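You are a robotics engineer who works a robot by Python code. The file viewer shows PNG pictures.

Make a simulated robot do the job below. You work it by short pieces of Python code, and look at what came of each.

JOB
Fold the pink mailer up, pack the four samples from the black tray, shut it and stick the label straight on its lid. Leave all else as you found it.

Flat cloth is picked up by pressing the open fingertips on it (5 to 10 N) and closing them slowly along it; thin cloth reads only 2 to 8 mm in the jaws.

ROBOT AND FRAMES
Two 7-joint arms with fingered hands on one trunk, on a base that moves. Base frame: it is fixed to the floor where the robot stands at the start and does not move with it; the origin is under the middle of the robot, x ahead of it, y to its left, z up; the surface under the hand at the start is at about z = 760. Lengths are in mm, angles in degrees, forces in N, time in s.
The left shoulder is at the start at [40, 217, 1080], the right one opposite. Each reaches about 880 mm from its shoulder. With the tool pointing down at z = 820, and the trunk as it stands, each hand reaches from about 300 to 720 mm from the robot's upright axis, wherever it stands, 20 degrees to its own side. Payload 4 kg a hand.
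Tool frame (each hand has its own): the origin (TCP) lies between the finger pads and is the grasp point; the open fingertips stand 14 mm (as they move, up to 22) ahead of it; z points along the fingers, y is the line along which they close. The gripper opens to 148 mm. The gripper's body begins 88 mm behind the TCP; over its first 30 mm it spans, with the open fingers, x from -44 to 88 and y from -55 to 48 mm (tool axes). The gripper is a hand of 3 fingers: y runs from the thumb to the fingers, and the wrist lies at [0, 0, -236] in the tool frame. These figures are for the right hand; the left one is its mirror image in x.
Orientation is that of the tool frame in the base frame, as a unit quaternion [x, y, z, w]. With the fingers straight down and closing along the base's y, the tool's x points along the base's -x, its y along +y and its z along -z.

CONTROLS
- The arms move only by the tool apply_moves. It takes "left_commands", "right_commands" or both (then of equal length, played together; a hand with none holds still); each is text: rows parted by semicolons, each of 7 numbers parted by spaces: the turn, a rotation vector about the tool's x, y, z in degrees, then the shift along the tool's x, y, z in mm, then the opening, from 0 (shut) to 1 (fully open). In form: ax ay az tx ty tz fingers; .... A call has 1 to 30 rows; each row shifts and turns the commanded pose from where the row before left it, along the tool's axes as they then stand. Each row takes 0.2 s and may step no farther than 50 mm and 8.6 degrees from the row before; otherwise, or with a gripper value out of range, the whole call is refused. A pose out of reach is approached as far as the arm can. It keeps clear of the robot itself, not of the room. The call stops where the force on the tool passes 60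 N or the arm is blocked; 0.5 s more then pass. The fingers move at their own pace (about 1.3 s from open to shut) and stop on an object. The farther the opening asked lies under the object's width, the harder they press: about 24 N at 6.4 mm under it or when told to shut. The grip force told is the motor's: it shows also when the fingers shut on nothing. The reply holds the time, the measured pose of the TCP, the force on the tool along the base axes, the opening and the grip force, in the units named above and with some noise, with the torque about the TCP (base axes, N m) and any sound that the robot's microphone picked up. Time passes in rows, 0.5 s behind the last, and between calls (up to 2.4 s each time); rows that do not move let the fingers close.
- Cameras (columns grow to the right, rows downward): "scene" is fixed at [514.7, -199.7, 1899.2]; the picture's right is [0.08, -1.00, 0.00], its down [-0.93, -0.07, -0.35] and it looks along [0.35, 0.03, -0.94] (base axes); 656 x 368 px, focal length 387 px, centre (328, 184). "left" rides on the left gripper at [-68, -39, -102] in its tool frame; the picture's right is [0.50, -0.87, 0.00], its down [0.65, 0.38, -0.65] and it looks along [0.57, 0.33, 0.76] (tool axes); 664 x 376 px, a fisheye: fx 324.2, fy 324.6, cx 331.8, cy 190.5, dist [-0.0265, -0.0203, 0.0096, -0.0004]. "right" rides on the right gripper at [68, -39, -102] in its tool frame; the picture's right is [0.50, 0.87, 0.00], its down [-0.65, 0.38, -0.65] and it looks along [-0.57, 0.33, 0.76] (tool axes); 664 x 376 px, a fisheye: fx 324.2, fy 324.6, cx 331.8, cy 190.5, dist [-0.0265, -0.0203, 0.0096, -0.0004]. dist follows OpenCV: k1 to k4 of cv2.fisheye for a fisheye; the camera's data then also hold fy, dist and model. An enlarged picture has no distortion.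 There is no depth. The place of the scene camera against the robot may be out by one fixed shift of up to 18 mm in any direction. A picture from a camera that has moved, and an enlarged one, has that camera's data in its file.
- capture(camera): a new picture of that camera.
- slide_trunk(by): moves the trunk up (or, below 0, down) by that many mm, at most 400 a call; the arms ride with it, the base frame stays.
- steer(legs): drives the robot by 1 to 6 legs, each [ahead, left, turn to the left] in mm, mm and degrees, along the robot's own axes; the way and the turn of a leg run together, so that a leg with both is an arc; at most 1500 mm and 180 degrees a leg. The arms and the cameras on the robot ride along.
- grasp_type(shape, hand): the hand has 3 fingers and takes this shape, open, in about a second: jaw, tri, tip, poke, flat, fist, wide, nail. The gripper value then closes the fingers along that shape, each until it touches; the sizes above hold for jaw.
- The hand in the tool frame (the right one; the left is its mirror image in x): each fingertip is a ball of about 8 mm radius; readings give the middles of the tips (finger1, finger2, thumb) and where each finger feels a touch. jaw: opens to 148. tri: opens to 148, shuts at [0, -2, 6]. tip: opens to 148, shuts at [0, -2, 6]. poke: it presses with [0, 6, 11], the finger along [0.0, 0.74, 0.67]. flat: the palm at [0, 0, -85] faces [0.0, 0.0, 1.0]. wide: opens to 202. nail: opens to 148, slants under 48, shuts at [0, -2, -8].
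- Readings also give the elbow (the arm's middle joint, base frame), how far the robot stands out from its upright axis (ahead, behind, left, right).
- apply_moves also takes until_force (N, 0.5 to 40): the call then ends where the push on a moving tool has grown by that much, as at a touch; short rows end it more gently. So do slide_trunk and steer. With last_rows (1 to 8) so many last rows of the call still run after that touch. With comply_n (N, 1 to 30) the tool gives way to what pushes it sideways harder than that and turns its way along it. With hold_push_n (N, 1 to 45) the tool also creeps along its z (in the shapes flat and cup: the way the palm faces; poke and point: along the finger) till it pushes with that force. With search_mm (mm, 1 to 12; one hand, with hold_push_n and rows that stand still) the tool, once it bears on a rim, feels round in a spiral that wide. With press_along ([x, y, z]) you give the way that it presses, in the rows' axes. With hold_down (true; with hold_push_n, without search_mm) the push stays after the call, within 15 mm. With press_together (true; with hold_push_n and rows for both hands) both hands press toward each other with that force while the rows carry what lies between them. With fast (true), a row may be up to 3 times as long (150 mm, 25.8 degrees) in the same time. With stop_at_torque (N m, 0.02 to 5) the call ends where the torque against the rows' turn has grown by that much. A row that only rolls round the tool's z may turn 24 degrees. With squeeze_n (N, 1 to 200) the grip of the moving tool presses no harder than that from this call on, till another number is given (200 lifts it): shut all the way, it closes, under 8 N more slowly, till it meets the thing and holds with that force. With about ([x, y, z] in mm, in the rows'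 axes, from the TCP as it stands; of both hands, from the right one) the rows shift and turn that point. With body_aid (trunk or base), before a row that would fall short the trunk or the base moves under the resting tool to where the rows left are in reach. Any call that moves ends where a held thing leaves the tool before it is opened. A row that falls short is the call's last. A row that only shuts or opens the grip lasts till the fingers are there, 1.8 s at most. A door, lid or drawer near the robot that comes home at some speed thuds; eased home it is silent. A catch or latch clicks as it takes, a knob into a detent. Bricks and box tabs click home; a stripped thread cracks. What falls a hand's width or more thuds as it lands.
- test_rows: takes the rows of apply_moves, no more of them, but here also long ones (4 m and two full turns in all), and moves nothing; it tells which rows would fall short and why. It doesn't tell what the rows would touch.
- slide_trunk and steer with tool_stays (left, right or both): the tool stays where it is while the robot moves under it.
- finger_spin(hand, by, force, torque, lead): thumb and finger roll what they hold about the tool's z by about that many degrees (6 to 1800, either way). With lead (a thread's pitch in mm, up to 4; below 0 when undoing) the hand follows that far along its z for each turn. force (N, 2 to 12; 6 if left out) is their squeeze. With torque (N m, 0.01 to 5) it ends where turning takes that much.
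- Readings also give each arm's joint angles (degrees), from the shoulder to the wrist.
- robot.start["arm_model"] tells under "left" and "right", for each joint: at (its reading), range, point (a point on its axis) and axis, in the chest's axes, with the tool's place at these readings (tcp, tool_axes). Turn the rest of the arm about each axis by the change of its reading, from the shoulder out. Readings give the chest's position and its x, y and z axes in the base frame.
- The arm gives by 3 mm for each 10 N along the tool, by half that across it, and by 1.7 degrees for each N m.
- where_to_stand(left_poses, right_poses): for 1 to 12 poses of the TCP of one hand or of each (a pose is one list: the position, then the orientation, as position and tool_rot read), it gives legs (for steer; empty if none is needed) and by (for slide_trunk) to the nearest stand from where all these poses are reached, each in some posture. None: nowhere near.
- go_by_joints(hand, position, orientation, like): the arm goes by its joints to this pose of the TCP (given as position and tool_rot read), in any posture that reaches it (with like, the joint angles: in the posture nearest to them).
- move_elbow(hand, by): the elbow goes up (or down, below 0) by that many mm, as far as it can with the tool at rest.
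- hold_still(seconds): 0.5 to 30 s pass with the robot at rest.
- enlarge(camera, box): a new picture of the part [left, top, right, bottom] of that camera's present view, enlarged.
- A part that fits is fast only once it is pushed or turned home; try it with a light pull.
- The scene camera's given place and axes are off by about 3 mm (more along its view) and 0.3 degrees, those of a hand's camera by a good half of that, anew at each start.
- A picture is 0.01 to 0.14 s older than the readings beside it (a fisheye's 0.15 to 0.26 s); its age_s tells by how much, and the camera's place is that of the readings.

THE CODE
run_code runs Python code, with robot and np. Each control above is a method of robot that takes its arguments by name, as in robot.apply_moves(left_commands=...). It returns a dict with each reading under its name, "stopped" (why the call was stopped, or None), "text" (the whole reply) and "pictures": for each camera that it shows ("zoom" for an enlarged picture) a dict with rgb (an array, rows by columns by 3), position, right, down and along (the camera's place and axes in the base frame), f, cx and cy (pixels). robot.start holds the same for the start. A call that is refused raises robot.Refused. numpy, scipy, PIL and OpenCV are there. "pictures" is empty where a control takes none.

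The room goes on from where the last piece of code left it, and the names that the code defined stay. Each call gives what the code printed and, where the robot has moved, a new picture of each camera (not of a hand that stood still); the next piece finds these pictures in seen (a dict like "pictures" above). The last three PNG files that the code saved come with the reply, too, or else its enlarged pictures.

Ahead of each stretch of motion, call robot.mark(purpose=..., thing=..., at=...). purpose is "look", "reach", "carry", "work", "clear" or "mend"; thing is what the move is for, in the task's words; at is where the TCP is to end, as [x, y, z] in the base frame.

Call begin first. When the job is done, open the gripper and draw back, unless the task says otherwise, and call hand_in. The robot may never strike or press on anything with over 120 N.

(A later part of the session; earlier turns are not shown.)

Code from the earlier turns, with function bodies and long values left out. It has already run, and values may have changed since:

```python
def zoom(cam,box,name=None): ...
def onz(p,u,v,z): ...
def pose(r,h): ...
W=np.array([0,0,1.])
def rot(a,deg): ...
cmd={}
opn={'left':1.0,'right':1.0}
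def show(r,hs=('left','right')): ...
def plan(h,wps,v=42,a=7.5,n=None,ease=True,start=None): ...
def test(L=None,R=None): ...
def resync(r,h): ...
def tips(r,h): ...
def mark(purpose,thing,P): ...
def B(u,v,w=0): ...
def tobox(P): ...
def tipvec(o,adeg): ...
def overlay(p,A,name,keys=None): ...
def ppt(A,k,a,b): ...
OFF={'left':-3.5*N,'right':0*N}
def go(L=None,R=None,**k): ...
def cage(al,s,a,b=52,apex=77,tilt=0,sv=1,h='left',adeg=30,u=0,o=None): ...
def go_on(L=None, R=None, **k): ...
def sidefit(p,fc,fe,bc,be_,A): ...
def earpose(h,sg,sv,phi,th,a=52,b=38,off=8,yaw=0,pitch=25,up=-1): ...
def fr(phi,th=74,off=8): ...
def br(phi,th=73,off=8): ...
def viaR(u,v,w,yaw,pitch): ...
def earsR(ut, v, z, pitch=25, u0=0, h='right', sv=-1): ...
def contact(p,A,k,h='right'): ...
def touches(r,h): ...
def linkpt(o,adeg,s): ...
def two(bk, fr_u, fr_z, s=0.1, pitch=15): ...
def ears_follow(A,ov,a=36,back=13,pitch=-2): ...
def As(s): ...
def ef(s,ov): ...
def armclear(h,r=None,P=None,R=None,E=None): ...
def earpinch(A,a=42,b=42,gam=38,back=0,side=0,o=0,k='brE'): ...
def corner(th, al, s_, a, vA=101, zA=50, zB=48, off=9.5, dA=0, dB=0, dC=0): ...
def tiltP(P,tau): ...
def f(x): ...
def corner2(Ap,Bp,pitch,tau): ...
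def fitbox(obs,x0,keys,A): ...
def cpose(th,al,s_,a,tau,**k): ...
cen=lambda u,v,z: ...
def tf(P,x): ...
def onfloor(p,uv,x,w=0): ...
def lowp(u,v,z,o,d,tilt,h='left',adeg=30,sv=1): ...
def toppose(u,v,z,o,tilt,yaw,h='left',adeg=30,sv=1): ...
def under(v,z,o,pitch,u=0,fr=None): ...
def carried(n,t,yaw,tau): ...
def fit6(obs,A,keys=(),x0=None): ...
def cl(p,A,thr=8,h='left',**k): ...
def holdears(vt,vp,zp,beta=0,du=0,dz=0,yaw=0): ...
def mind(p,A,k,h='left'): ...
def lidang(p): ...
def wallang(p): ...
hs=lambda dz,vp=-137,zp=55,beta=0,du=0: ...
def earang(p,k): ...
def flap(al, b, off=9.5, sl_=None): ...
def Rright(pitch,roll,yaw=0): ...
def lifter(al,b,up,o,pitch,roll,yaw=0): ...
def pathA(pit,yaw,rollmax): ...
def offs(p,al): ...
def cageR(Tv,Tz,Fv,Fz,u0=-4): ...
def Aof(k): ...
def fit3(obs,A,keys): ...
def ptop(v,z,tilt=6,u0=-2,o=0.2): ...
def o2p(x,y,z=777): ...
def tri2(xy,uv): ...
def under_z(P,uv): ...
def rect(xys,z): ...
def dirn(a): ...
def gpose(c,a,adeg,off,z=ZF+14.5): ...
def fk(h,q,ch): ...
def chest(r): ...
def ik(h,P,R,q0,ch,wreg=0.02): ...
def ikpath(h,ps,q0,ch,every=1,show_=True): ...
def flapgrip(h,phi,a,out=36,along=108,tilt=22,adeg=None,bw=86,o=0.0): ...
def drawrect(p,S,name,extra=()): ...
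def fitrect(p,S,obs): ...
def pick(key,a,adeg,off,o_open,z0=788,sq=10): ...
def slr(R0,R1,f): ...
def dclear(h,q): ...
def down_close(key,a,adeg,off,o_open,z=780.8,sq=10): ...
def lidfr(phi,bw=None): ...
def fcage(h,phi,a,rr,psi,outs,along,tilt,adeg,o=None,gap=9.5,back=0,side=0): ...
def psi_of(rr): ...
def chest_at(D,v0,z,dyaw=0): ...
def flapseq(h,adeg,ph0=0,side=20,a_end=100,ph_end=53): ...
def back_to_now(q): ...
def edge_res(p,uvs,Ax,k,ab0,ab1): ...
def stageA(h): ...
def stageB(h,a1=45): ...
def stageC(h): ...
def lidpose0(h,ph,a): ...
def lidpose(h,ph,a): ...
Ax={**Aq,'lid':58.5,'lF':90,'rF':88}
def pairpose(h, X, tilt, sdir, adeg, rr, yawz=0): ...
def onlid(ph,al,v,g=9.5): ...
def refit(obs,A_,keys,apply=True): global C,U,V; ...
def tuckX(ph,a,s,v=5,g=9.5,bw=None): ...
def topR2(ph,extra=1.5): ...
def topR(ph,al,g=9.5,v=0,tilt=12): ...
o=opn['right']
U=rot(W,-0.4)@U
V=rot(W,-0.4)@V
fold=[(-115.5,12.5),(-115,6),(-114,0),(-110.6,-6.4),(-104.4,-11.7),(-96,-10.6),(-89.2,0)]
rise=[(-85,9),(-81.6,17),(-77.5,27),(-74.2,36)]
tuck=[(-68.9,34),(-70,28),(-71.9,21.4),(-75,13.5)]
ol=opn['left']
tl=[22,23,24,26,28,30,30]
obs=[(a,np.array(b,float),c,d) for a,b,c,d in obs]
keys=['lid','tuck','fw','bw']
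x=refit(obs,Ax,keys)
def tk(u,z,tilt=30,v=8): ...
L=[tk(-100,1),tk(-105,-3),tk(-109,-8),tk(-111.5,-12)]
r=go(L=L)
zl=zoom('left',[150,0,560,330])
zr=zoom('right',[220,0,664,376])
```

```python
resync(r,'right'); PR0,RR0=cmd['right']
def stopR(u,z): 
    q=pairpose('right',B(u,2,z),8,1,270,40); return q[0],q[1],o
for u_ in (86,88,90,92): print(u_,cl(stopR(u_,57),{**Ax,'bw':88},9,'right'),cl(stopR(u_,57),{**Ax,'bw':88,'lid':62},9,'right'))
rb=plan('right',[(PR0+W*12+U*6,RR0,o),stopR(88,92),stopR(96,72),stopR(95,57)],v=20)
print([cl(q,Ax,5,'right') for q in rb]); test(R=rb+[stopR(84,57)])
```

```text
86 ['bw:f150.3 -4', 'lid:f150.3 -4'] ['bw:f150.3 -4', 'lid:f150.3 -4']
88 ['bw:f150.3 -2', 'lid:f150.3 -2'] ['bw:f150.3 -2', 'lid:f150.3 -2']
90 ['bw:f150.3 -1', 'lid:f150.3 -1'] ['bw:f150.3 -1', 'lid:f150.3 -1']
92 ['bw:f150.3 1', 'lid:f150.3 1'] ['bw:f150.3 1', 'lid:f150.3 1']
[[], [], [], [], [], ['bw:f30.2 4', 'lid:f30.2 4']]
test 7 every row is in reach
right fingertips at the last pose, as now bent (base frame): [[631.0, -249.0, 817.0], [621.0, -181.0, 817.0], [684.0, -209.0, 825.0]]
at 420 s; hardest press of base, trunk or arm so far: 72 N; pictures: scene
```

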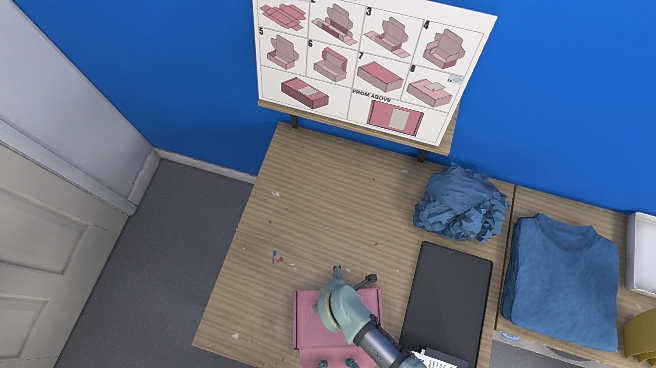

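```python
L=[tk(-111.5,-9.5)]*len(rb)
mark('mend','pink mailer, back wall',stopR(90,57)[0])
r=go(L=L,R=rb)
r=go(R=plan('right',[stopR(86,57)],v=2,ease=False),until_force=1.5); show(r,['left'])
print([tobox(t).round(1) for t in tips(r,'right')],touches(r,'right'),[tobox(t).round(1) for t in tips(r,'left')])
zl=zoom('left',[170,0,600,330]); overlay(zl,{**Ax,'tuck':30},'a.png',['lid','tuck','ls','fw'])
```

```text
t 422.7 stopped: None
  left P [ 414.  -235.1  818.4] nt [ 453.83 -143.89  818.4 ] F(n,t,w) [-3.05 -1.06  3.2 ] tq [-0.03 -0.08 -0.08] w 54.0 g 0.1 q [ 123.   -8. -112.  113. -119.   86.  163.]
     err [ 0.1  -1.68  0.7 ] [ 0.01 -0.14 -0.3 ]
  right P [ 658.4 -212.   826.4] nt [688.09 -70.48 826.4 ] F(n,t,w) [ 0.78  0.17 -0.2 ] tq [-0.02  0.03 -0.04] w 63.8 g 0.1 q [ 108.    1. -122.   45.  -85.   89.    2.]
     err [ 1.91  0.06 -0.33] [-0.14  0.03  0.03]
  >> left_touch: [-, [27.0, 20.7, 15.0], [-4.6, -37.5, 15.4]]
  >> left joints allow a turn about the tool's z of: [180.0, -40.0]
  >> right joints allow a turn about the tool's z of: [170.0, -170.0]
  >> hardest press of base, trunk or arm so far: 72 N
  >> stops so far: 2, the hardest at 61 N
t 423.9 stopped: stopped in row 3 (right hand): the force on the tool changed by as much as was asked; the commanded pose now lies on the row's line, as far along as the tool got
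  right P [ 654.1 -212.9  826.2] nt [684.07 -72.25 826.2 ] F(n,t,w) [-0.07  0.8   0.8 ] tq [0.02 0.   0.02] w 63.1 g 0.1 q [ 108.    2. -122.   47.  -85.   89.    4.]
     err [ 6.55  0.2  -0.53] [-0.06  0.12 -0.05]
  >> left_touch: [-, [28.0, 21.3, 14.5], -]
  >> right_touch: [[46.1, 35.9, -9.0], [-45.9, 35.0, -8.9], -]
  >> right joints allow a turn about the tool's z of: [170.0, -170.0]
  >> hardest press of base, trunk or arm so far: 72 N
  >> stops so far: 2, the hardest at 61 N
  >> stopped in row 3 (right hand): the force on the tool changed by as much as was asked; the commanded pose now lies on the row's line, as far along as the tool got
t 423.9 stopped: stopped in row 3 (right hand): the force on the tool changed by as much as was asked; the commanded pose now lies on the row's line, as far along as the tool got
  left P [ 412.9 -235.3  819.7] nt [ 452.8  -144.31  819.7 ] F(n,t,w) [-1.77  0.14  2.8 ] tq [-0.08 -0.09  0.  ] w 53.2 g 0.1 q [ 123.   -8. -112.  113. -119.   86.  163.]
     err [-1.   -1.88  2.  ] [-0.06 -0.2  -0.55]
  >> left_touch: [-, [28.0, 21.3, 14.5], -]
  >> right_touch: [[46.1, 35.9, -9.0], [-45.9, 35.0, -8.9], -]
  >> right joints allow a turn about the tool's z of: [170.0, -170.0]
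  >> hardest press of base, trunk or arm so far: 72 N
  >> stops so far: 2, the hardest at 61 N
  >> stopped in row 3 (right hand): the force on the tool changed by as much as was asked; the commanded pose now lies on the row's line, as far along as the tool got
[array([ 93.9, -32.5,  56. ]), array([91.8, 35.7, 56.4]), array([151.5,   1.5,  64.7])] [array([ 74.7, -44.6,  69.2]), array([75.7, 47.4, 69.2]), None] [array([-156.7,    7.7,   36.2]), array([-113. ,  -23.8,   63.3]), array([-111.5,   37.7,   61.8])]
at 424 s; hardest press of base, trunk or arm so far: 72 N; pictures: scene, right, a.png
```

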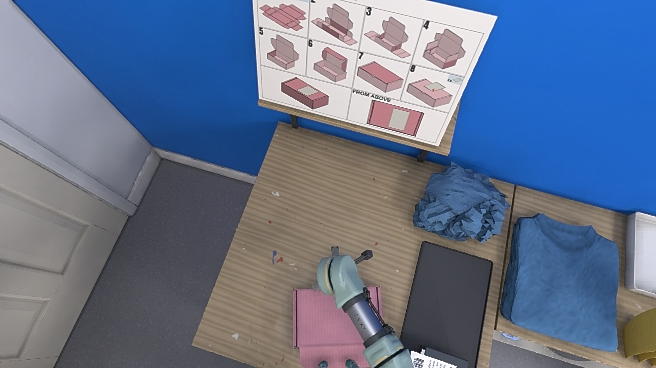

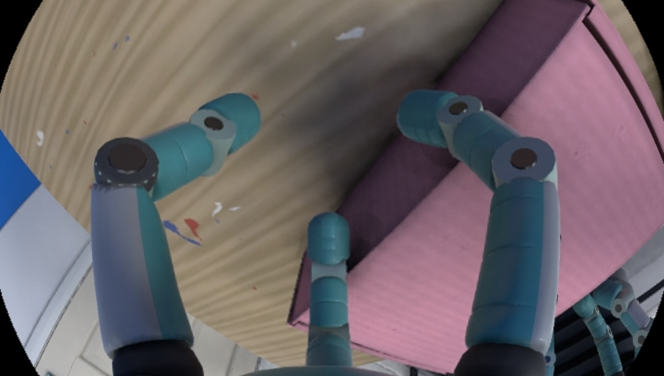

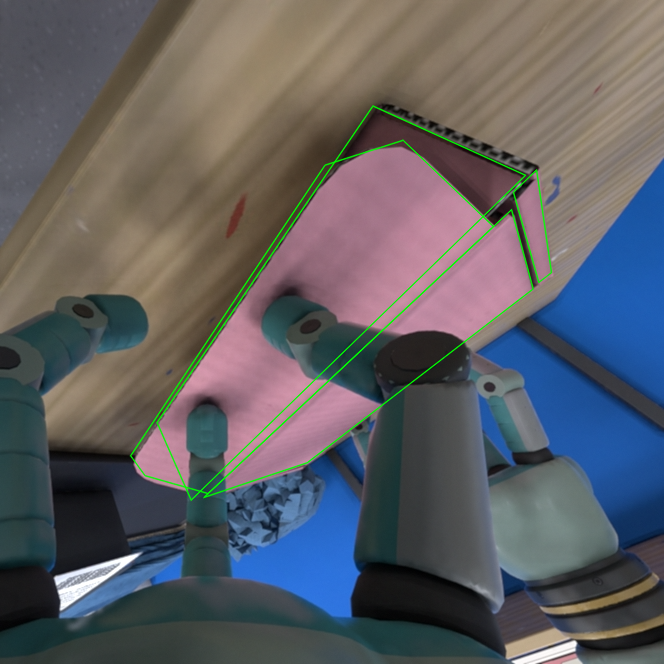

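```python
resync(r,'right')
path=[(-105.7,-14.5),(-100.3,-17.2),(-95.3,-16.4),(-90.6,-12),(-84.7,-3.1),(-79.3,10.6),(-75.2,23),(-69.5,33.5)]
def tk(u,z,tilt=30,v=8): 
    q=pairpose('left',B(u+3.8,v,70+z-0.5),tilt,-1,150,36); return q[0],q[1],ol
L=[tk(*x) for x in path]; test(L=L+[tk(-64.2,31),tk(-70,13.6)])
mark('work','pink mailer, tuck flap',L[-1][0])
r=go(L=L,until_force=12); show(r,['right'])
print([tobox(t).round(1) for t in tips(r,'right')],touches(r,'right'),[tobox(t).round(1) for t in tips(r,'left')])
zl=zoom('left',[170,0,600,330],'a.png'); overlay(zl,{**Ax,'bw':87,'lid':64,'tuck':101},'b.png',['lid','tuck','ls','fw'])
```

```text
test 10 every row is in reach
left fingertips at the last pose, as now bent (base frame): [[429.0, -233.0, 819.0], [478.0, -258.0, 845.0], [471.0, -198.0, 845.0]]
t 427.6 stopped: None
  left P [ 453.9 -230.   861.2] nt [ 491.8 -130.6  861.2] F(n,t,w) [-7.25 -2.46  0.7 ] tq [-0.12  0.19  0.02] w 56.3 g 0.1 q [ 125.   -4. -111.  106. -114.   86.  151.]
     err [-2.52 -1.52  1.  ] [ 0.16  0.55 -0.33]
  >> left_touch: [[-34.3, 17.1, 15.1], [26.6, 21.1, 14.9], -]
  >> right_touch: [[45.8, 33.4, -6.8], [-46.7, 34.0, -6.7], -]
  >> left joints allow a turn about the tool's z of: [320.0, -50.0]
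  >> hardest press of base, trunk or arm so far: 72 N
  >> stops so far: 2, the hardest at 61 N
t 427.6 stopped: None
  right P [ 655.2 -213.3  828.3] nt [685.23 -72.42 828.3 ] F(n,t,w) [5.05 2.71 3.1 ] tq [-0.05  0.1  -0.06] w 63.0 g 0.1 q [ 108.    2. -122.   47.  -85.   89.    3.]
     err [ 1.1 -0.4  2.1] [-0.15 -0.17 -0.01]
  >> left_touch: [[-34.3, 17.1, 15.1], [26.6, 21.1, 14.9], -]
  >> right_touch: [[45.8, 33.4, -6.8], [-46.7, 34.0, -6.7], -]
  >> left joints allow a turn about the tool's z of: [320.0, -50.0]
  >> hardest press of base, trunk or arm so far: 72 N
  >> stops so far: 2, the hardest at 61 N
[array([ 94.1, -34.4,  57.2]), array([94.1, 36. , 58.4]), array([152.5,   1. ,  66.9])] [array([ 78.5, -44.8,  69.5]), array([78. , 47.7, 69. ]), None] [array([-120.6,    7.7,   75.6]), array([-71.2, -21.5, 103.2]), array([-70.2,  38.3, 103.2])]
at 428 s; hardest press of base, trunk or arm so far: 72 N; pictures: scene, left, a.png, b.png
```

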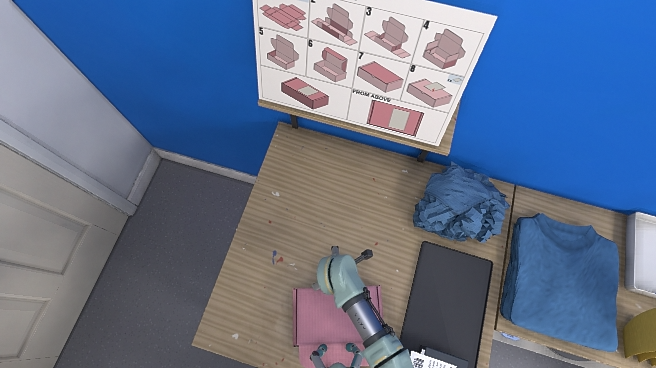

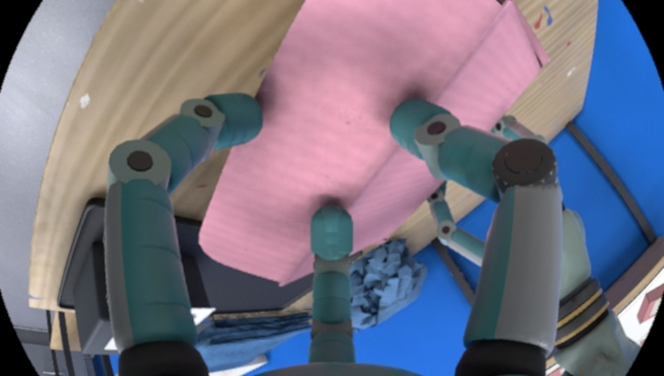

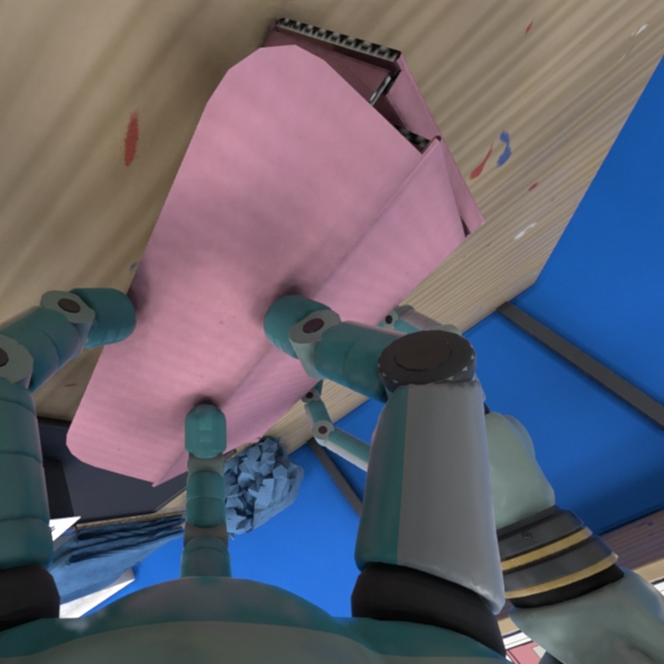

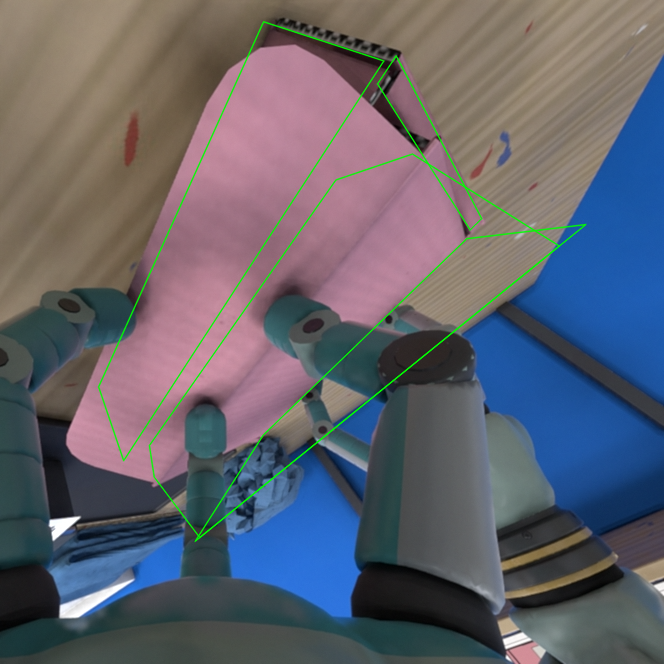

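```python
obs=[(zl,(273,20),'floor',(-72,116.5)),(zl,(484,220),'lo',(70,73.5)),(zl,(402,52),'lo',(70,-73.5)),(zl,(439,137),'lid',(141,106)),(zl,(467,236),'lid',(0,106)),(zl,(423,153),'tuck',(0,100)),(zl,(296,46),'tuck',(47,100)),(zl,(155,484),'lid',(141,-106)),(zl,(68,436),'tuck',(64,-86)),(zl,(208,102),'tuck',(64,78)),(zl,(392,72),'fw',(70,113.5))]
obs=[(a,np.array(b,float),c,d) for a,b,c,d in obs]
keys=['lid','tuck','fw','bw']; x=refit(obs,Ax,keys); Ax.update(dict(zip(keys,x[3:])))
print([tobox(t).round(1) for t in tips(r,'left')],touches(r,'left'),[tobox(t).round(1) for t in tips(r,'right')],touches(r,'right'))
def state(): print('phi %.1f a %.1f'%(Ax['lid']+Ax['bw']-90,Ax['tuck']),'crease',tobox(ppt(Ax,'lid',141,0)).round(1),'tip',tobox(ppt(Ax,'tuck',64,0)).round(1),'fw top',tobox(ppt(Ax,'fw',70,0)).round(1),'hinge',tobox(ppt(Ax,'lid',0,0)).round(1))
state(); overlay(zl,Ax,'a.png',['lid','tuck','ls','fw'])
F=np.array(r['left_ft_force']); print(F@U,F@V,F[2],r['left_fingertips'])
z3=zoom('left',[170,50,330,210],'b.png')
```

```text
[ 0.3  5.1  1.  79.8 41.6 91.2 89.8] [[2.1, -2.0], [2.3, 1.1], [-4.8, 0.8], [0.9, -2.9], [2.0, 0.7], [-1.1, 3.1], [5.5, 0.5], [-0.6, -0.0], [-1.1, -1.5], [-4.5, 0.9], [0.7, -0.4]]
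[array([-125.7,    7.4,   75.6]), array([-76.4, -22.1, 103.2]), array([-75.1,  37.7, 103.2])] [array([-120.2,    9.9,   68.2]), array([-76.5, -24.6,  93.2]), None] [array([ 88.8, -35.9,  57.2]), array([89.2, 34.5, 58.4]), array([147.4,  -0.8,  66.9])] [array([ 73.1, -46.2,  69.5]), array([73.2, 46.3, 69. ]), None]
phi 79.5 a 41.6 crease [-66.4  -0.   95.6] tip [-121.2   -0.    62.5] fw top [-70.5   0.   70. ] hinge [72.3 -0.  70. ]
-7.65305867229113 0.026324104343964226 0.7 [[-34.0, 19.8, 6.0], [29.6, 16.4, 6.3], [0.1, -35.7, 6.8]]
at 428 s; hardest press of base, trunk or arm so far: 72 N; pictures: a.png, b.png
```

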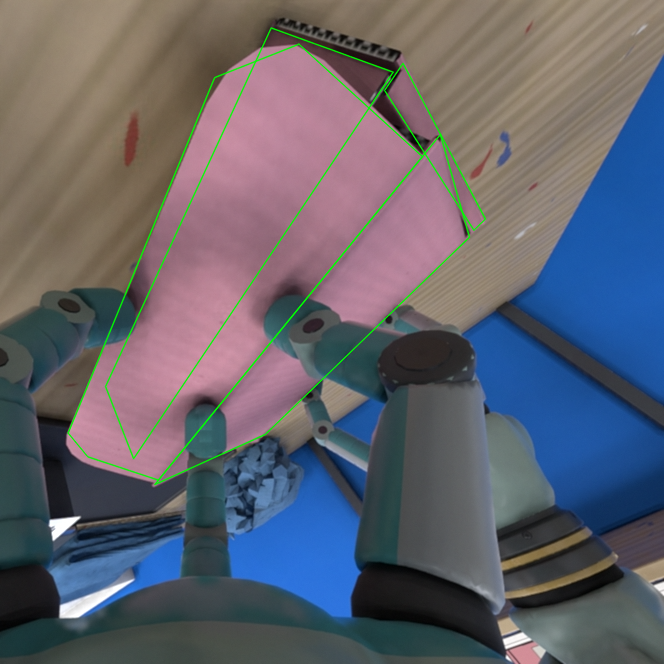

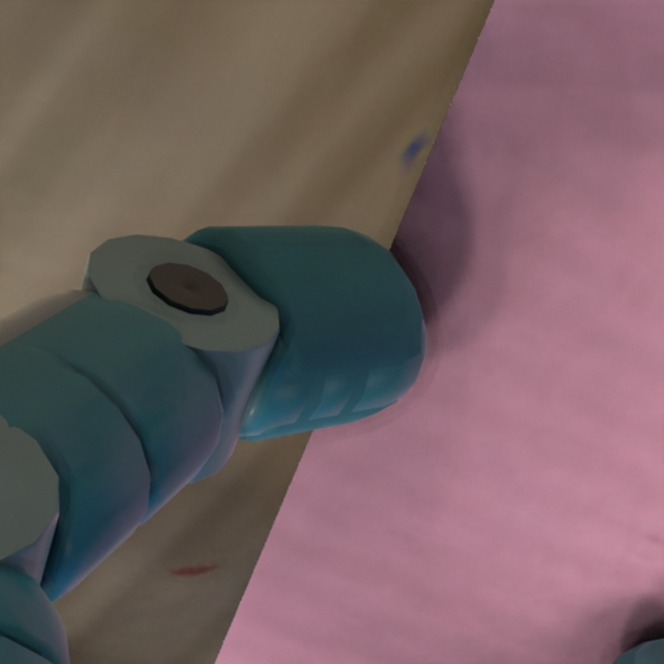

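```python
Pc,Rc=cmd['left']; ball0=Pc+Rc@tipvec(ol,150); print(tobox(ball0).round(1),ol,opn['left'])
def third(du,dz,tilt,rr=None,yaw=0):
    oo=ol if rr is None else (rr-8)/74
    R=rot(W,yaw)@rot(V,-(tilt-30))@Rc
    return ball0+du*U+dz*W-R@tipvec(oo,150),R,oo
print(np.degrees(np.arccos(-third(0,0,55)[1][2,2])))
rel=lambda u,z:(u+126.7,z-2.4)
st1=[third(-1,-1,37),third(-2.2,-2.2,44),third(-2.6,-3,50),third(*rel(-126,-.8),55),third(*rel(-122.4,-.5),55),third(*rel(-118,.2),55),third(*rel(-114,1.3),55)]
st2=[third(*rel(-109.5,2.7),55,41),third(*rel(-105.1,4.4),55,46),third(*rel(-96.4,8.7),55,51),third(*rel(-86.1,14.5),55,56),third(*rel(-76.2,15.5),55,56),third(*rel(-69.2,14.7),55,56)]
test(L=st1+st2)
oth=('right',)+pose(r,'right')+(o,)
for q,(ph_,a_) in zip([st1[3],st1[-1]]+st2[1:],[(78,47),(72.5,64.5),(69,75),(65.5,84.5),(62,94),(60.5,103.5),(60.5,110.5)]):
    print(ph_,cl((q[0]+OFF['left'],q[1],q[2]),{**Ax,'bw':90,'lid':ph_,'tuck':a_,'fw':86},12,'left',other=oth,skip=('tip150','f150.3')),cl((q[0]+OFF['left'],q[1],q[2]),{**Ax,'bw':90,'lid':ph_,'tuck':a_,'fw':86},12,'left'))
```

```text
[-118.7    8.5   76.7] 0.359516428691817 0.359516428691817
54.99977006984519
test 13 every row is in reach
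left fingertips at the last pose, as now bent (base frame): [[497.0, -225.0, 866.0], [532.0, -251.0, 911.0], [525.0, -191.0, 911.0]]
78 [] ['tuck:tip150 -0']
72.5 ['lid:tip270 6', 'tuck:tip270 5'] ['lid:tip270 6', 'tuck:tip150 -2']
69 ['lid:tip30 6', 'tuck:tip30 6'] ['lid:tip30 6', 'tuck:tip150 -3']
65.5 ['lid:tip30 11', 'tuck:tip30 12'] ['fw:tip150 8', 'lid:tip30 11', 'tuck:tip150 -4']
62 [] ['fw:tip150 10', 'tuck:tip150 -5']
60.5 [] ['tuck:tip150 -6']
60.5 [] ['tuck:tip150 -7']
at 428 s; hardest press of base, trunk or arm so far: 72 N; pictures: scene
```

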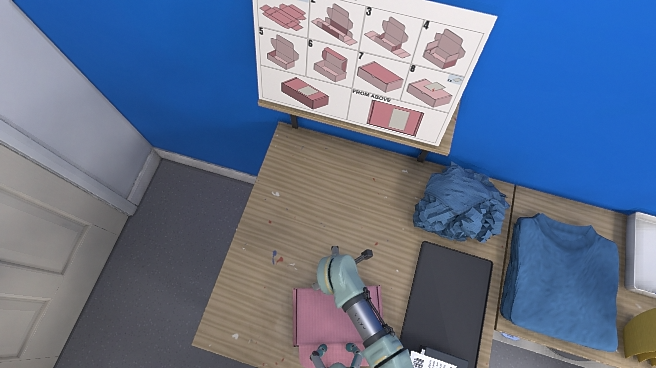

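```python
mark('work','pink mailer, tuck flap',st1[-1][0])
r=go(L=st1); show(r,['right'])
print([tobox(t).round(1) for t in tips(r,'left')],touches(r,'left'),touches(r,'right'),r['left_fingertips'])
F=np.array(r['left_ft_force']); print(F@U,F@V,F[2])
zl=zoom('left',[130,0,600,340],'a.png'); overlay(zl,{**Ax,'lid':71,'tuck':68},'b.png',['lid','tuck','ls','fw'])
```

```text
t 429.6 stopped: None
  left P [ 456.1 -229.   869.8] nt [ 493.74 -129.17  869.8 ] F(n,t,w) [-3.79 -0.91  1.4 ] tq [-0.02  0.11 -0.01] w 54.4 g 0.1 q [ 124.  -12. -113.  117. -145.  107.  165.]
     err [-0.98 -0.6   1.41] [-0.18  0.37 -0.57]
  >> left_touch: [[-28.5, 16.9, 13.9], -, -]
  >> right_touch: [[46.1, 34.1, -6.0], [-46.5, 34.2, -7.5], -]
  >> left joints allow a turn about the tool's z of: [60.0, -20.0]
  >> hardest press of base, trunk or arm so far: 72 N
  >> stops so far: 2, the hardest at 61 N
t 429.6 stopped: None
  right P [ 655.6 -213.3  828.5] nt [685.62 -72.33 828.5 ] F(n,t,w) [5.73 2.85 4.6 ] tq [-0.14  0.06 -0.03] w 64.1 g 0.0 q [ 108.    2. -122.   46.  -85.   89.    3.]
     err [ 1.5 -0.4  2.3] [-0.25  0.07 -0.02]
  >> left_touch: [[-28.5, 16.9, 13.9], -, -]
  >> right_touch: [[46.1, 34.1, -6.0], [-46.5, 34.2, -7.5], -]
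  >> left joints allow a turn about the tool's z of: [60.0, -20.0]
  >> hardest press of base, trunk or arm so far: 72 N
  >> stops so far: 2, the hardest at 61 N
[array([-107.3,    7.3,   78.4]), array([-77.3, -21.4, 119.4]), array([-75.7,  38.5, 119.5])] [array([-99.9,   7.6,  73.7]), None, None] [array([ 73. , -46.6,  69.1]), array([73.3, 46. , 70.1]), None] [[-28.7, 17.4, 5.2], [29.6, 16.4, 6.3], [0.1, -35.7, 6.8]]
-3.8834393553059487 0.37269125782732915 1.4
at 430 s; hardest press of base, trunk or arm so far: 72 N; pictures: scene, left, a.png, b.png
```

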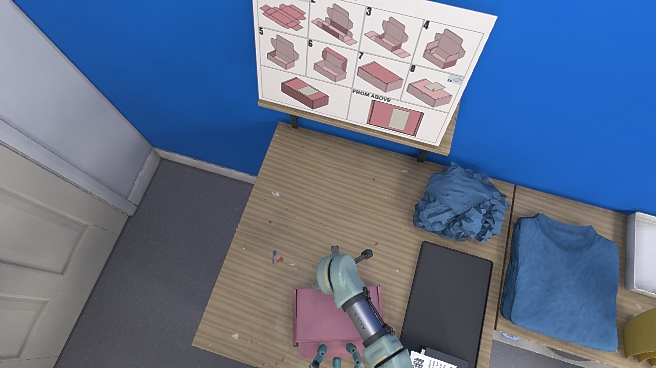

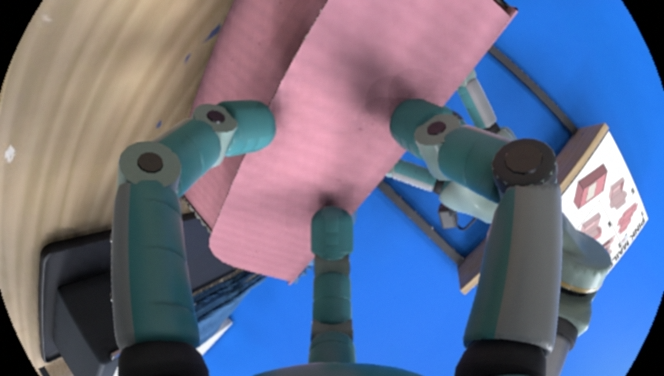

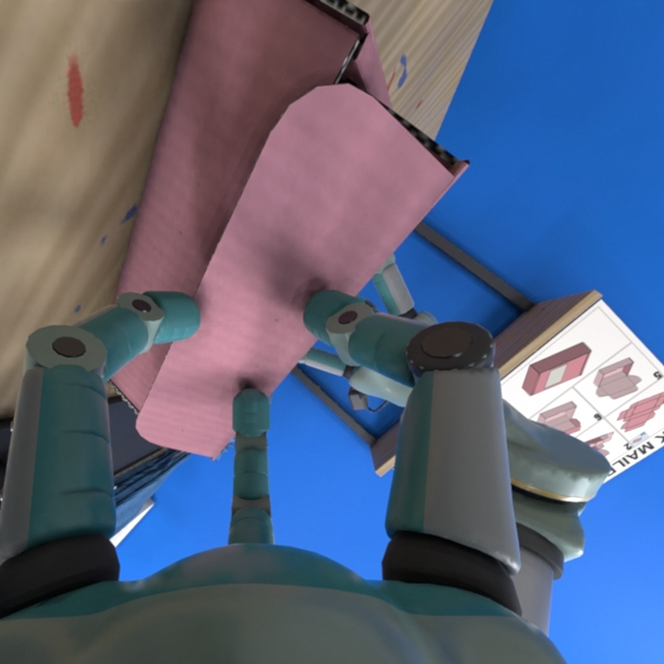

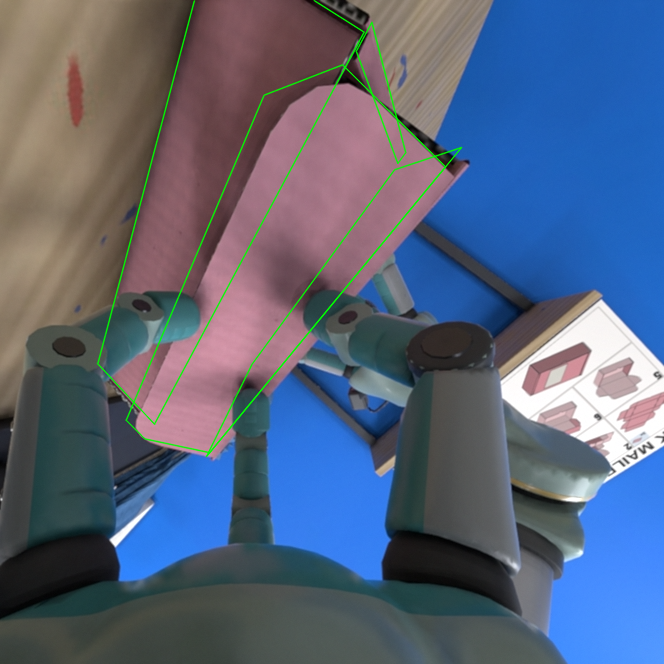

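```python
obs=[(zl,(370,17),'lo',(70,-73.5)),(zl,(469,162),'lid',(141,106)),(zl,(455,177),'tuck',(0,100)),(zl,(352,86),'tuck',(47,100)),(zl,(221,456),'tuck',(0,-100)),(zl,(137,421),'tuck',(64,-86)),(zl,(272,130),'tuck',(64,78)),(zl,(362,38),'fw',(70,113.5)),(zl,(112,381),'fw',(0,-113.5))]
obs=[(a,np.array(b,float),c,d) for a,b,c,d in obs]
Ax['bw']=90; keys=['lid','tuck','fw']; Ax.update(lid=69,tuck=75); x=refit(obs,Ax,keys,apply=False); Ax.update(dict(zip(keys,x[3:]))); state()
overlay(zl,Ax,'b.png',['lid','tuck','ls','fw'])
```

```text
[ 0.5  2.8  0.1 68.7 73.1 91.3] [[-1.6, 1.7], [1.7, -2.5], [-0.3, 1.0], [3.8, -0.6], [-3.5, -2.6], [0.3, -1.2], [-4.4, 4.2], [1.4, -0.4], [-10.5, -18.5]]
phi 68.7 a 73.1 crease [-59.4  -0.  121.2] tip [-98.9   0.   70.9] fw top [-70.4   0.   70. ] hinge [72. -0. 70.]
at 430 s; hardest press of base, trunk or arm so far: 72 N; pictures: b.png
```

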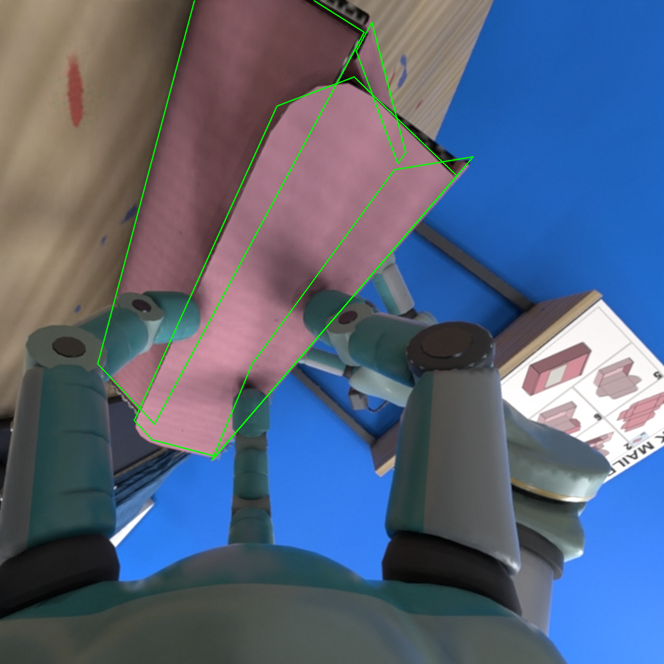

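```python
Pc,Rc=cmd['left']; ball0=Pc+Rc@tipvec(ol,150); act0=tobox(tips(r,'left')[0]); print(act0,tobox(ball0))
def third(u,z,tilt,rr,yaw=0):
    oo=(rr-8)/74; R=rot(V,-(tilt-55))@Rc
    return ball0+(u-act0[0])*U+(z+71-act0[2])*W-R@tipvec(oo,150),R,oo
st2=[third(-106,8,55,39),third(-104,9,55,43),third(-101,10,55,47),third(-97,12,55,51),third(-92,14,55,55),third(-87,16,55,58),third(-80,17.3,55,58),third(-73,17.5,55,58),third(-67,17,55,58)]
test(L=st2)
mark('work','pink mailer, tuck flap',st2[-1][0])
r=go(L=st2); show(r,['right'])
print([tobox(t).round(1) for t in tips(r,'left')],touches(r,'left'),touches(r,'right'),r['left_fingertips'])
F=np.array(r['left_ft_force']); print(F@U,F@V,F[2])
zl=zoom('left',[90,0,560,340],'a.png'); overlay(zl,{**Ax,'lid':60,'tuck':110},'b.png',['lid','tuck','ls','fw'])
```

```text
[-107.28    7.34   78.43] [-105.96    8.46   75.6 ]
test 9 every row is in reach
left fingertips at the last pose, as now bent (base frame): [[496.0, -225.0, 867.0], [529.0, -252.0, 909.0], [522.0, -192.0, 909.0]]
t 432.0 stopped: None
  left P [ 509.5 -225.3  896.1] nt [ 545.21 -114.45  896.1 ] F(n,t,w) [-3.31 -0.29 -0.1 ] tq [-0.03  0.16  0.  ] w 99.3 g 0.1 q [ 124.   -7. -114.  110. -144.  101.  157.]
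     err [-0.89 -3.29 -1.02] [-0.2   0.42 -0.55]
  >> left_touch: [[-45.7, 25.8, 12.5], -, -]
  >> right_touch: [[46.5, 34.1, -5.7], [-46.1, 34.2, -6.6], -]
  >> left joints allow a turn about the tool's z of: [100.0, -30.0]
  >> hardest press of base, trunk or arm so far: 72 N
  >> stops so far: 2, the hardest at 61 N
t 432.0 stopped: None
  right P [ 655.3 -213.2  828.7] nt [685.31 -72.3  828.7 ] F(n,t,w) [4.7  1.92 4.7 ] tq [-0.19  0.11 -0.06] w 63.6 g 0.0 q [ 108.    2. -122.   47.  -85.   89.    3.]
     err [ 1.2 -0.3  2.5] [-0.16 -0.01 -0.09]
  >> left_touch: [[-45.7, 25.8, 12.5], -, -]
  >> right_touch: [[46.5, 34.1, -5.7], [-46.1, 34.2, -6.6], -]
  >> left joints allow a turn about the tool's z of: [100.0, -30.0]
  >> hardest press of base, trunk or arm so far: 72 N
  >> stops so far: 2, the hardest at 61 N
[array([-64.5,   5.8,  86.8]), array([-17.3, -45.2, 155.2]), array([-16.3,  55.1, 155.1])] [array([-58.9,   5.8,  85.1]), None, None] [array([ 72.6, -46.8,  68.8]), array([73.2, 45.8, 69.4]), None] [[-47.3, 26.9, 6.9], [50.2, 28.7, 6.3], [-0.2, -58.0, 6.0]]
-3.2273416853667323 0.7964079644844202 -0.1
at 432 s; hardest press of base, trunk or arm so far: 72 N; pictures: scene, left, a.png, b.png
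```

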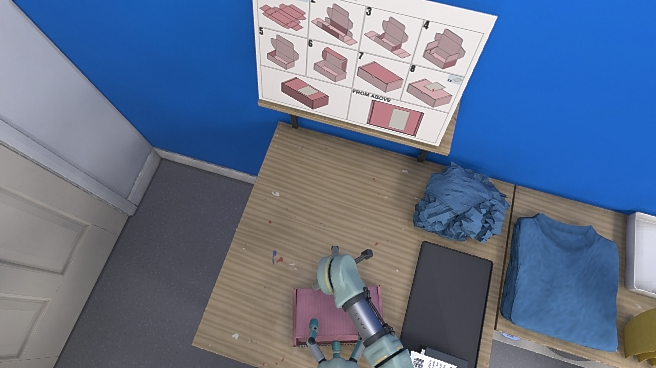

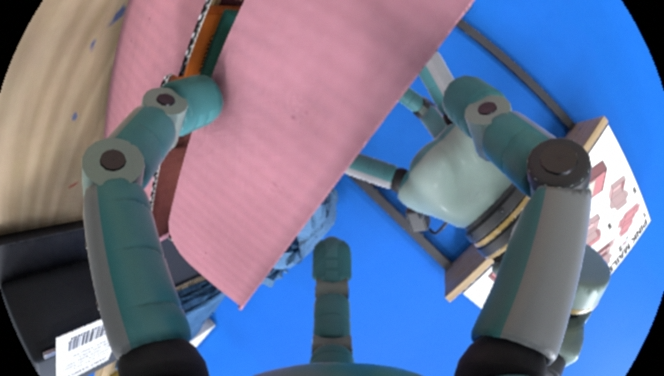

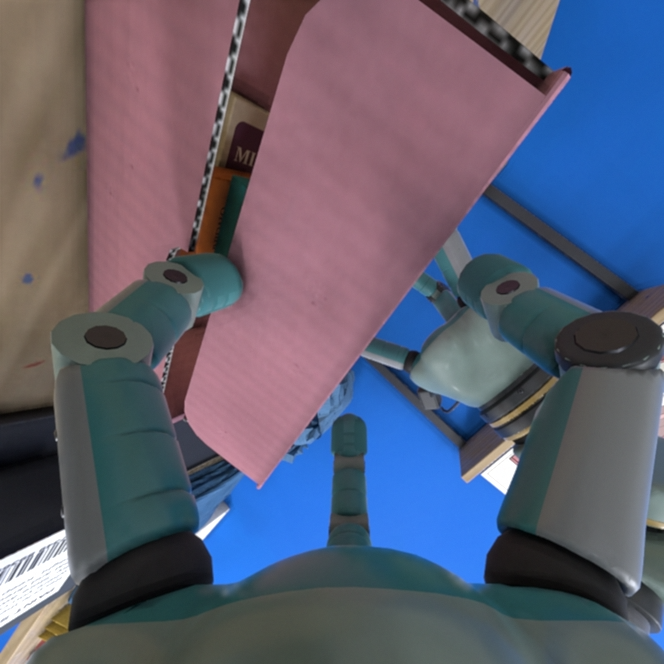

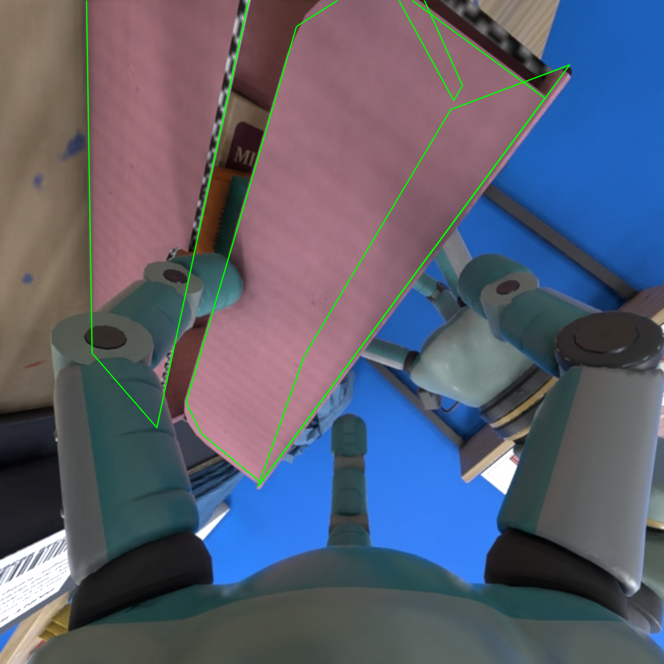

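```python
Pc,Rc=cmd['left']; oo=opn['left']; ball0=Pc+Rc@tipvec(oo,150); act0=tobox(tips(r,'left')[0]); print(act0,tobox(ball0))
def third(u,z,tilt,dv=0):
    R=rot(V,-(tilt-55))@Rc
    return ball0+(u-act0[0])*U+(z+71-act0[2])*W+dv*V-R@tipvec(oo,150),R,oo
seq=[(-65,14,49),(-66,12.5,42),(-67,11.8,35),(-68,11.5,28),(-69,11.5,22),(-70,11.5,17.5),(-72,11.5,13.5),(-76,12.5,10)]
st3=[third(*s) for s in seq]; test(L=st3)
oth=('right',)+pose(r,'right')+(o,)
for s,q,(ph_,a_) in zip(seq,st3,[(61,110),(62,109),(63,108),(63.5,108),(64,107),(66,106),(69,104),(73,100)]):
    print(s,cl((q[0]+OFF['left']+U*2,q[1],q[2]),{**Ax,'bw':89.3,'lid':ph_+.7,'tuck':a_,'fw':89},12,'left',other=oth))
qq,e=ik('left',st3[-1][0],st3[-1][1],r['left_joint angles'],chest(r)); EL=fk('left',qq,chest(r))[2]
WL=st3[-1][0]+st3[-1][1]@np.array([0,0,-236.]); WR=pose(r,'right')[0]+pose(r,'right')[1]@np.array([0,0,-236.]); ER=np.array(r['right_elbow'])
print(min(np.linalg.norm(WL+(EL-WL)*a_-WR-(ER-WR)*b_) for a_ in np.linspace(0,1,11) for b_ in np.linspace(0,1,11)))
```

```text
[-64.54   5.77  86.77] [-65.69   8.46  85.16]
test 8 left hand would fall short: row 7, 8 (row 7: the arm would meet the other arm; short by 4.0 mm and 4.0 degrees; the last pose is in reach with the trunk moved by 100.0 mm; with body_aid the robot looks for a place from which the rows are in reach)
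left fingertips at the last pose, as now bent (base frame): [[474.0, -227.0, 845.0], [562.0, -268.0, 859.0], [551.0, -169.0, 859.0]]
(-65, 14, 49) ['fw:tip150 7', 'tuck:tip150 -4']
(-66, 12.5, 42) ['fw:tip150 5', 'tuck:tip150 -4']
(-67, 11.8, 35) ['fw:tip150 4', 'tuck:tip150 -4']
(-68, 11.5, 28) ['fw:tip150 3', 'lid:tip30 9', 'tuck:tip150 -3']
(-69, 11.5, 22) ['fw:tip150 3', 'lid:tip30 4', 'tuck:tip150 -3']
(-70, 11.5, 17.5) ['fw:tip150 3', 'lid:tip30 1', 'tuck:tip150 -2']
(-72, 11.5, 13.5) ['fw:tip150 2', 'lid:tip30 -1', 'tuck:tip150 -2']
(-76, 12.5, 10) ['fw:tip150 3', 'lid:tip270 -1', 'tuck:tip150 0']
63.645721786686714
at 432 s; hardest press of base, trunk or arm so far: 72 N; pictures: scene
```

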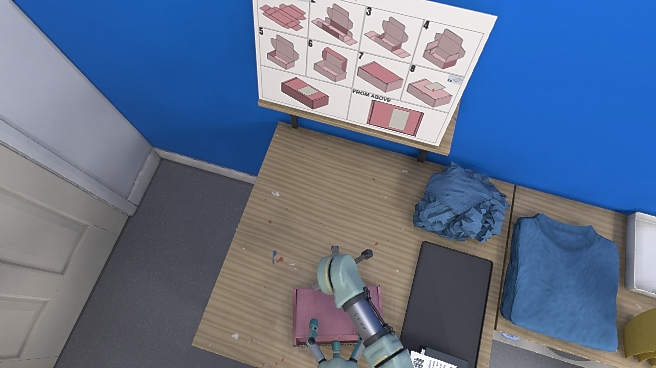

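```python
def third(u,z,tilt,lean):
    R=rot(U,-lean)@rot(V,-(tilt-55))@Rc
    return ball0+(u-act0[0])*U+(z+71-act0[2])*W-R@tipvec(oo,150),R,oo
def delta_of(q):
    t=tobox(q[0]+q[1]@tipvec(oo,270))+np.array([-1,0,-71-1]); L_=73.5-t[0]
    return np.degrees(np.arctan2(t[2],L_)-np.arcsin(10.5/np.hypot(t[2],L_))).round(1),np.hypot(t[2],L_).round(),t[1].round()
seq=[(-65,14,50,4),(-66,12.8,45,8),(-67,12,40,12),(-68,11.8,35,16),(-69,11.8,31,19),(-70,11.8,28,21),(-71,11.8,25,22),(-73,12,22,22),(-77,13,19,22)]
st3=[third(*s) for s in seq]; test(L=st3)
for s,q,(ph_,a_) in zip(seq,st3,[(61,110),(62,109),(63,108),(63.5,108),(64,107),(66,106),(68,105),(71,103),(74,100)]):
    print(s,delta_of(q),cl((q[0]+OFF['left']+U*2,q[1],q[2]),{**Ax,'bw':89.3,'lid':ph_+.7,'tuck':a_,'fw':89},10,'left',other=oth))
```

```text
test 9 every row is in reach
left fingertips at the last pose, as now bent (base frame): [[473.0, -227.0, 845.0], [555.0, -255.0, 890.0], [545.0, -162.0, 852.0]]
(-65, 14, 50, 4) (np.float64(36.1), np.float64(113.0), np.float64(63.0)) ['fw:f150.3 7', 'tuck:tip150 -4']
(-66, 12.8, 45, 8) (np.float64(32.9), np.float64(102.0), np.float64(66.0)) ['fw:tip150 6', 'tuck:tip150 -4']
(-67, 12, 40, 12) (np.float64(28.9), np.float64(93.0), np.float64(69.0)) ['fw:tip150 4', 'lid:tip270 8', 'tuck:tip150 -4']
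(-68, 11.8, 35, 16) (np.float64(23.9), np.float64(84.0), np.float64(70.0)) ['fw:tip150 4', 'lid:tip270 1', 'tuck:tip150 -3']
(-69, 11.8, 31, 19) (np.float64(19.1), np.float64(78.0), np.float64(70.0)) ['fw:tip150 3', 'lid:tip270 -4', 'tuck:tip150 -3']
(-70, 11.8, 28, 21) (np.float64(15.2), np.float64(75.0), np.float64(70.0)) ['fw:tip150 3', 'lid:tip270 -7', 'tuck:tip150 -2']
(-71, 11.8, 25, 22) (np.float64(11.6), np.float64(72.0), np.float64(68.0)) ['fw:tip150 3', 'lid:tip270 -8', 'tuck:tip150 -2']
(-73, 12, 22, 22) (np.float64(8.6), np.float64(71.0), np.float64(67.0)) ['fw:tip150 2', 'lid:tip270 -8', 'tuck:tip150 -1']
(-77, 13, 19, 22) (np.float64(6.0), np.float64(72.0), np.float64(65.0)) ['fw:tip150 4', 'lid:tip270 -8', 'tuck:tip150 2']
at 432 s; hardest press of base, trunk or arm so far: 72 N; pictures: scene
```

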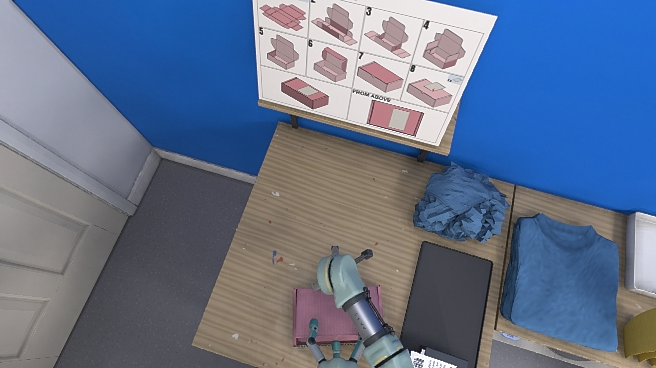

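```python
seq=[(-65,14,50,4),(-66,12.8,45,8),(-67,12,40,12),(-68,11.8,35.5,15.5),(-68.5,11.8,33,17.5),(-69.5,11.8,30.5,19),(-72,12,28,20),(-76,13,26,20),(-81,14,24.5,20)]
st3=[third(*s) for s in seq]; print([delta_of(q)[0] for q in st3])
mark('work','pink mailer, tuck flap',st3[-1][0])
r=go(L=st3,until_force=18); show(r,['right'])
print([tobox(t).round(1) for t in tips(r,'left')],touches(r,'left'),touches(r,'right'))
F=np.array(r['left_ft_force']); print(F@U,F@V,F[2])
zl=zoom('left',[90,0,560,340],'a.png')
```

```text
[np.float64(36.1), np.float64(32.9), np.float64(28.9), np.float64(24.5), np.float64(21.6), np.float64(18.7), np.float64(15.7), np.float64(14.1), np.float64(12.8)]
t 434.6 stopped: None
  left P [ 517.  -212.5  879.9] nt [ 549.88 -100.37  879.9 ] F(n,t,w) [ 2.23  2.01 15.  ] tq [ 0.99 -0.23 -0.29] w 99.9 g 0.1 q [ 110.   14.  -97.  106. -127.   84.  145.]
     err [ 2.39 -1.19  7.68] [ 1.13 -1.74 -0.64]
  >> left_touch: [[-45.4, 27.0, 9.5], -, [-5.6, -65.8, 12.5]]
  >> right_touch: [[46.5, 35.2, -6.7], [-46.7, 36.6, -7.1], -]
  >> left joints allow a turn about the tool's z of: [330.0, -60.0]
  >> hardest press of base, trunk or arm so far: 72 N
  >> stops so far: 2, the hardest at 61 N
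t 434.6 stopped: None
  right P [ 654.  -211.8  828.4] nt [683.74 -71.2  828.4 ] F(n,t,w) [1.87 0.81 2.8 ] tq [ 0.02  0.13 -0.02] w 64.6 g 0.0 q [ 108.    2. -122.   47.  -85.   89.    3.]
     err [-0.1  1.1  2.2] [-0.16 -0.01 -0.01]
  >> left_touch: [[-45.4, 27.0, 9.5], -, [-5.6, -65.8, 12.5]]
  >> right_touch: [[46.5, 35.2, -6.7], [-46.7, 36.6, -7.1], -]
  >> left joints allow a turn about the tool's z of: [330.0, -60.0]
  >> hardest press of base, trunk or arm so far: 72 N
  >> stops so far: 2, the hardest at 61 N
[array([-80.1,   7.3,  89.4]), array([ -2. , -28.8, 142.2]), array([  1.6,  68.8, 109.5])] [array([-72.9,   6.9,  88.8]), None, array([  2.7,  72.9, 100.6])] [array([ 70.4, -45.3,  69.4]), array([69.5, 47.9, 69.3]), None]
2.762413606922009 1.1743385645937605 15.0
at 435 s; hardest press of base, trunk or arm so far: 72 N; pictures: scene, left, a.png
```

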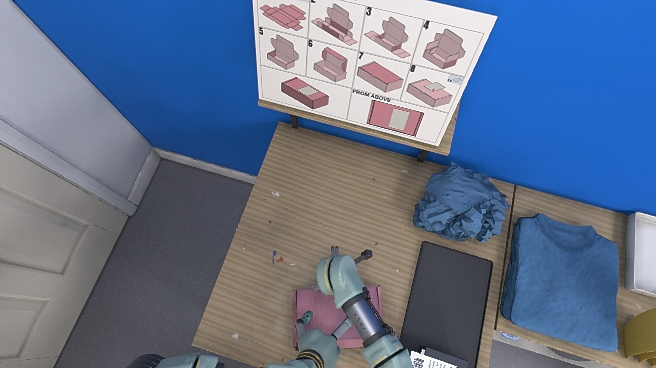

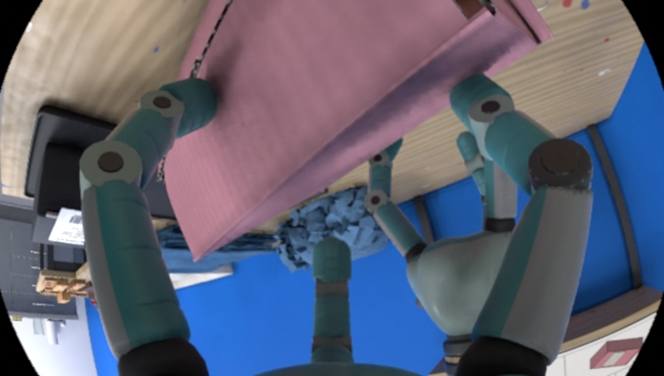

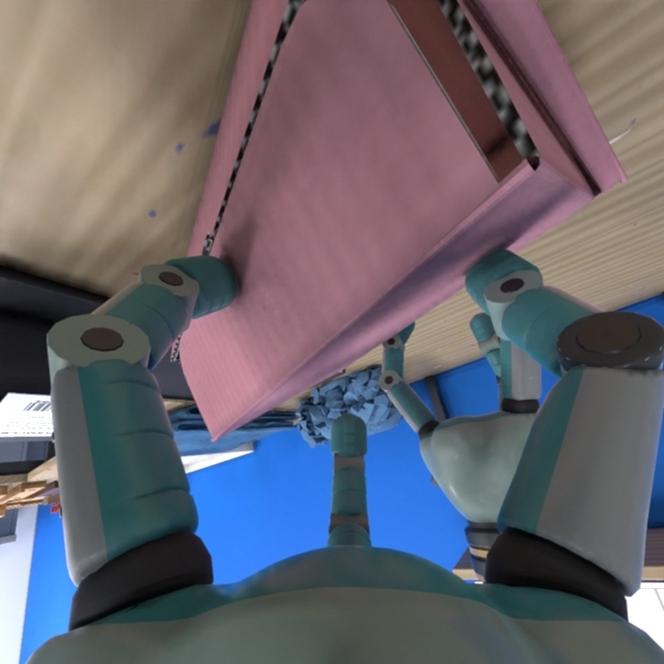

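```python
z1=zoom('left',[160,0,280,100],'a.png'); z2=zoom('left',[130,120,230,240],'b.png')
obs=[(zl,(534,161),'lid',(141,106)),(zl,(499,185),'tuck',(0,100)),(zl,(213,440),'lid',(141,-106)),(zl,(626,178),'lo',(70,73.5)),(zl,(594,195),'lid',(0,106)),(zl,(173,360),'fw',(70,-113.5)),(zl,(184,368),'tuck',(47,-100))]
obs=[(a,np.array(b,float),c,d) for a,b,c,d in obs]
Ax.update(lid=69,tuck=98,fw=88); keys=['lid','tuck']; x=refit(obs,Ax,keys,apply=False); Ax.update(dict(zip(keys,x[3:]))); state()
overlay(zl,Ax,'c.png',['lid','tuck','ls','fw'])
for uv in [(290,15),(250,130),(212,235)]: print(tobox(onz(zl,*uv,832)).round(1))
```

```text
[ 0.3 -3.  -0.8 65.1 95.6] [[1.3, -5.9], [-1.2, 3.1], [-2.0, -0.2], [-2.4, 0.2], [1.3, 0.6], [3.1, 2.2], [0.5, 7.0]]
phi 65.1 a 95.6 crease [-55.9  -0.  129.4] tip [-77.  -0.  69.] fw top [-74.4   0.   70. ] hinge [72. -0. 70.]
[-80.6  83.2  71. ]
[-80.7  56.7  71. ]
[-81.3  13.7  71. ]
at 435 s; hardest press of base, trunk or arm so far: 72 N; pictures: a.png, b.png, c.png
```

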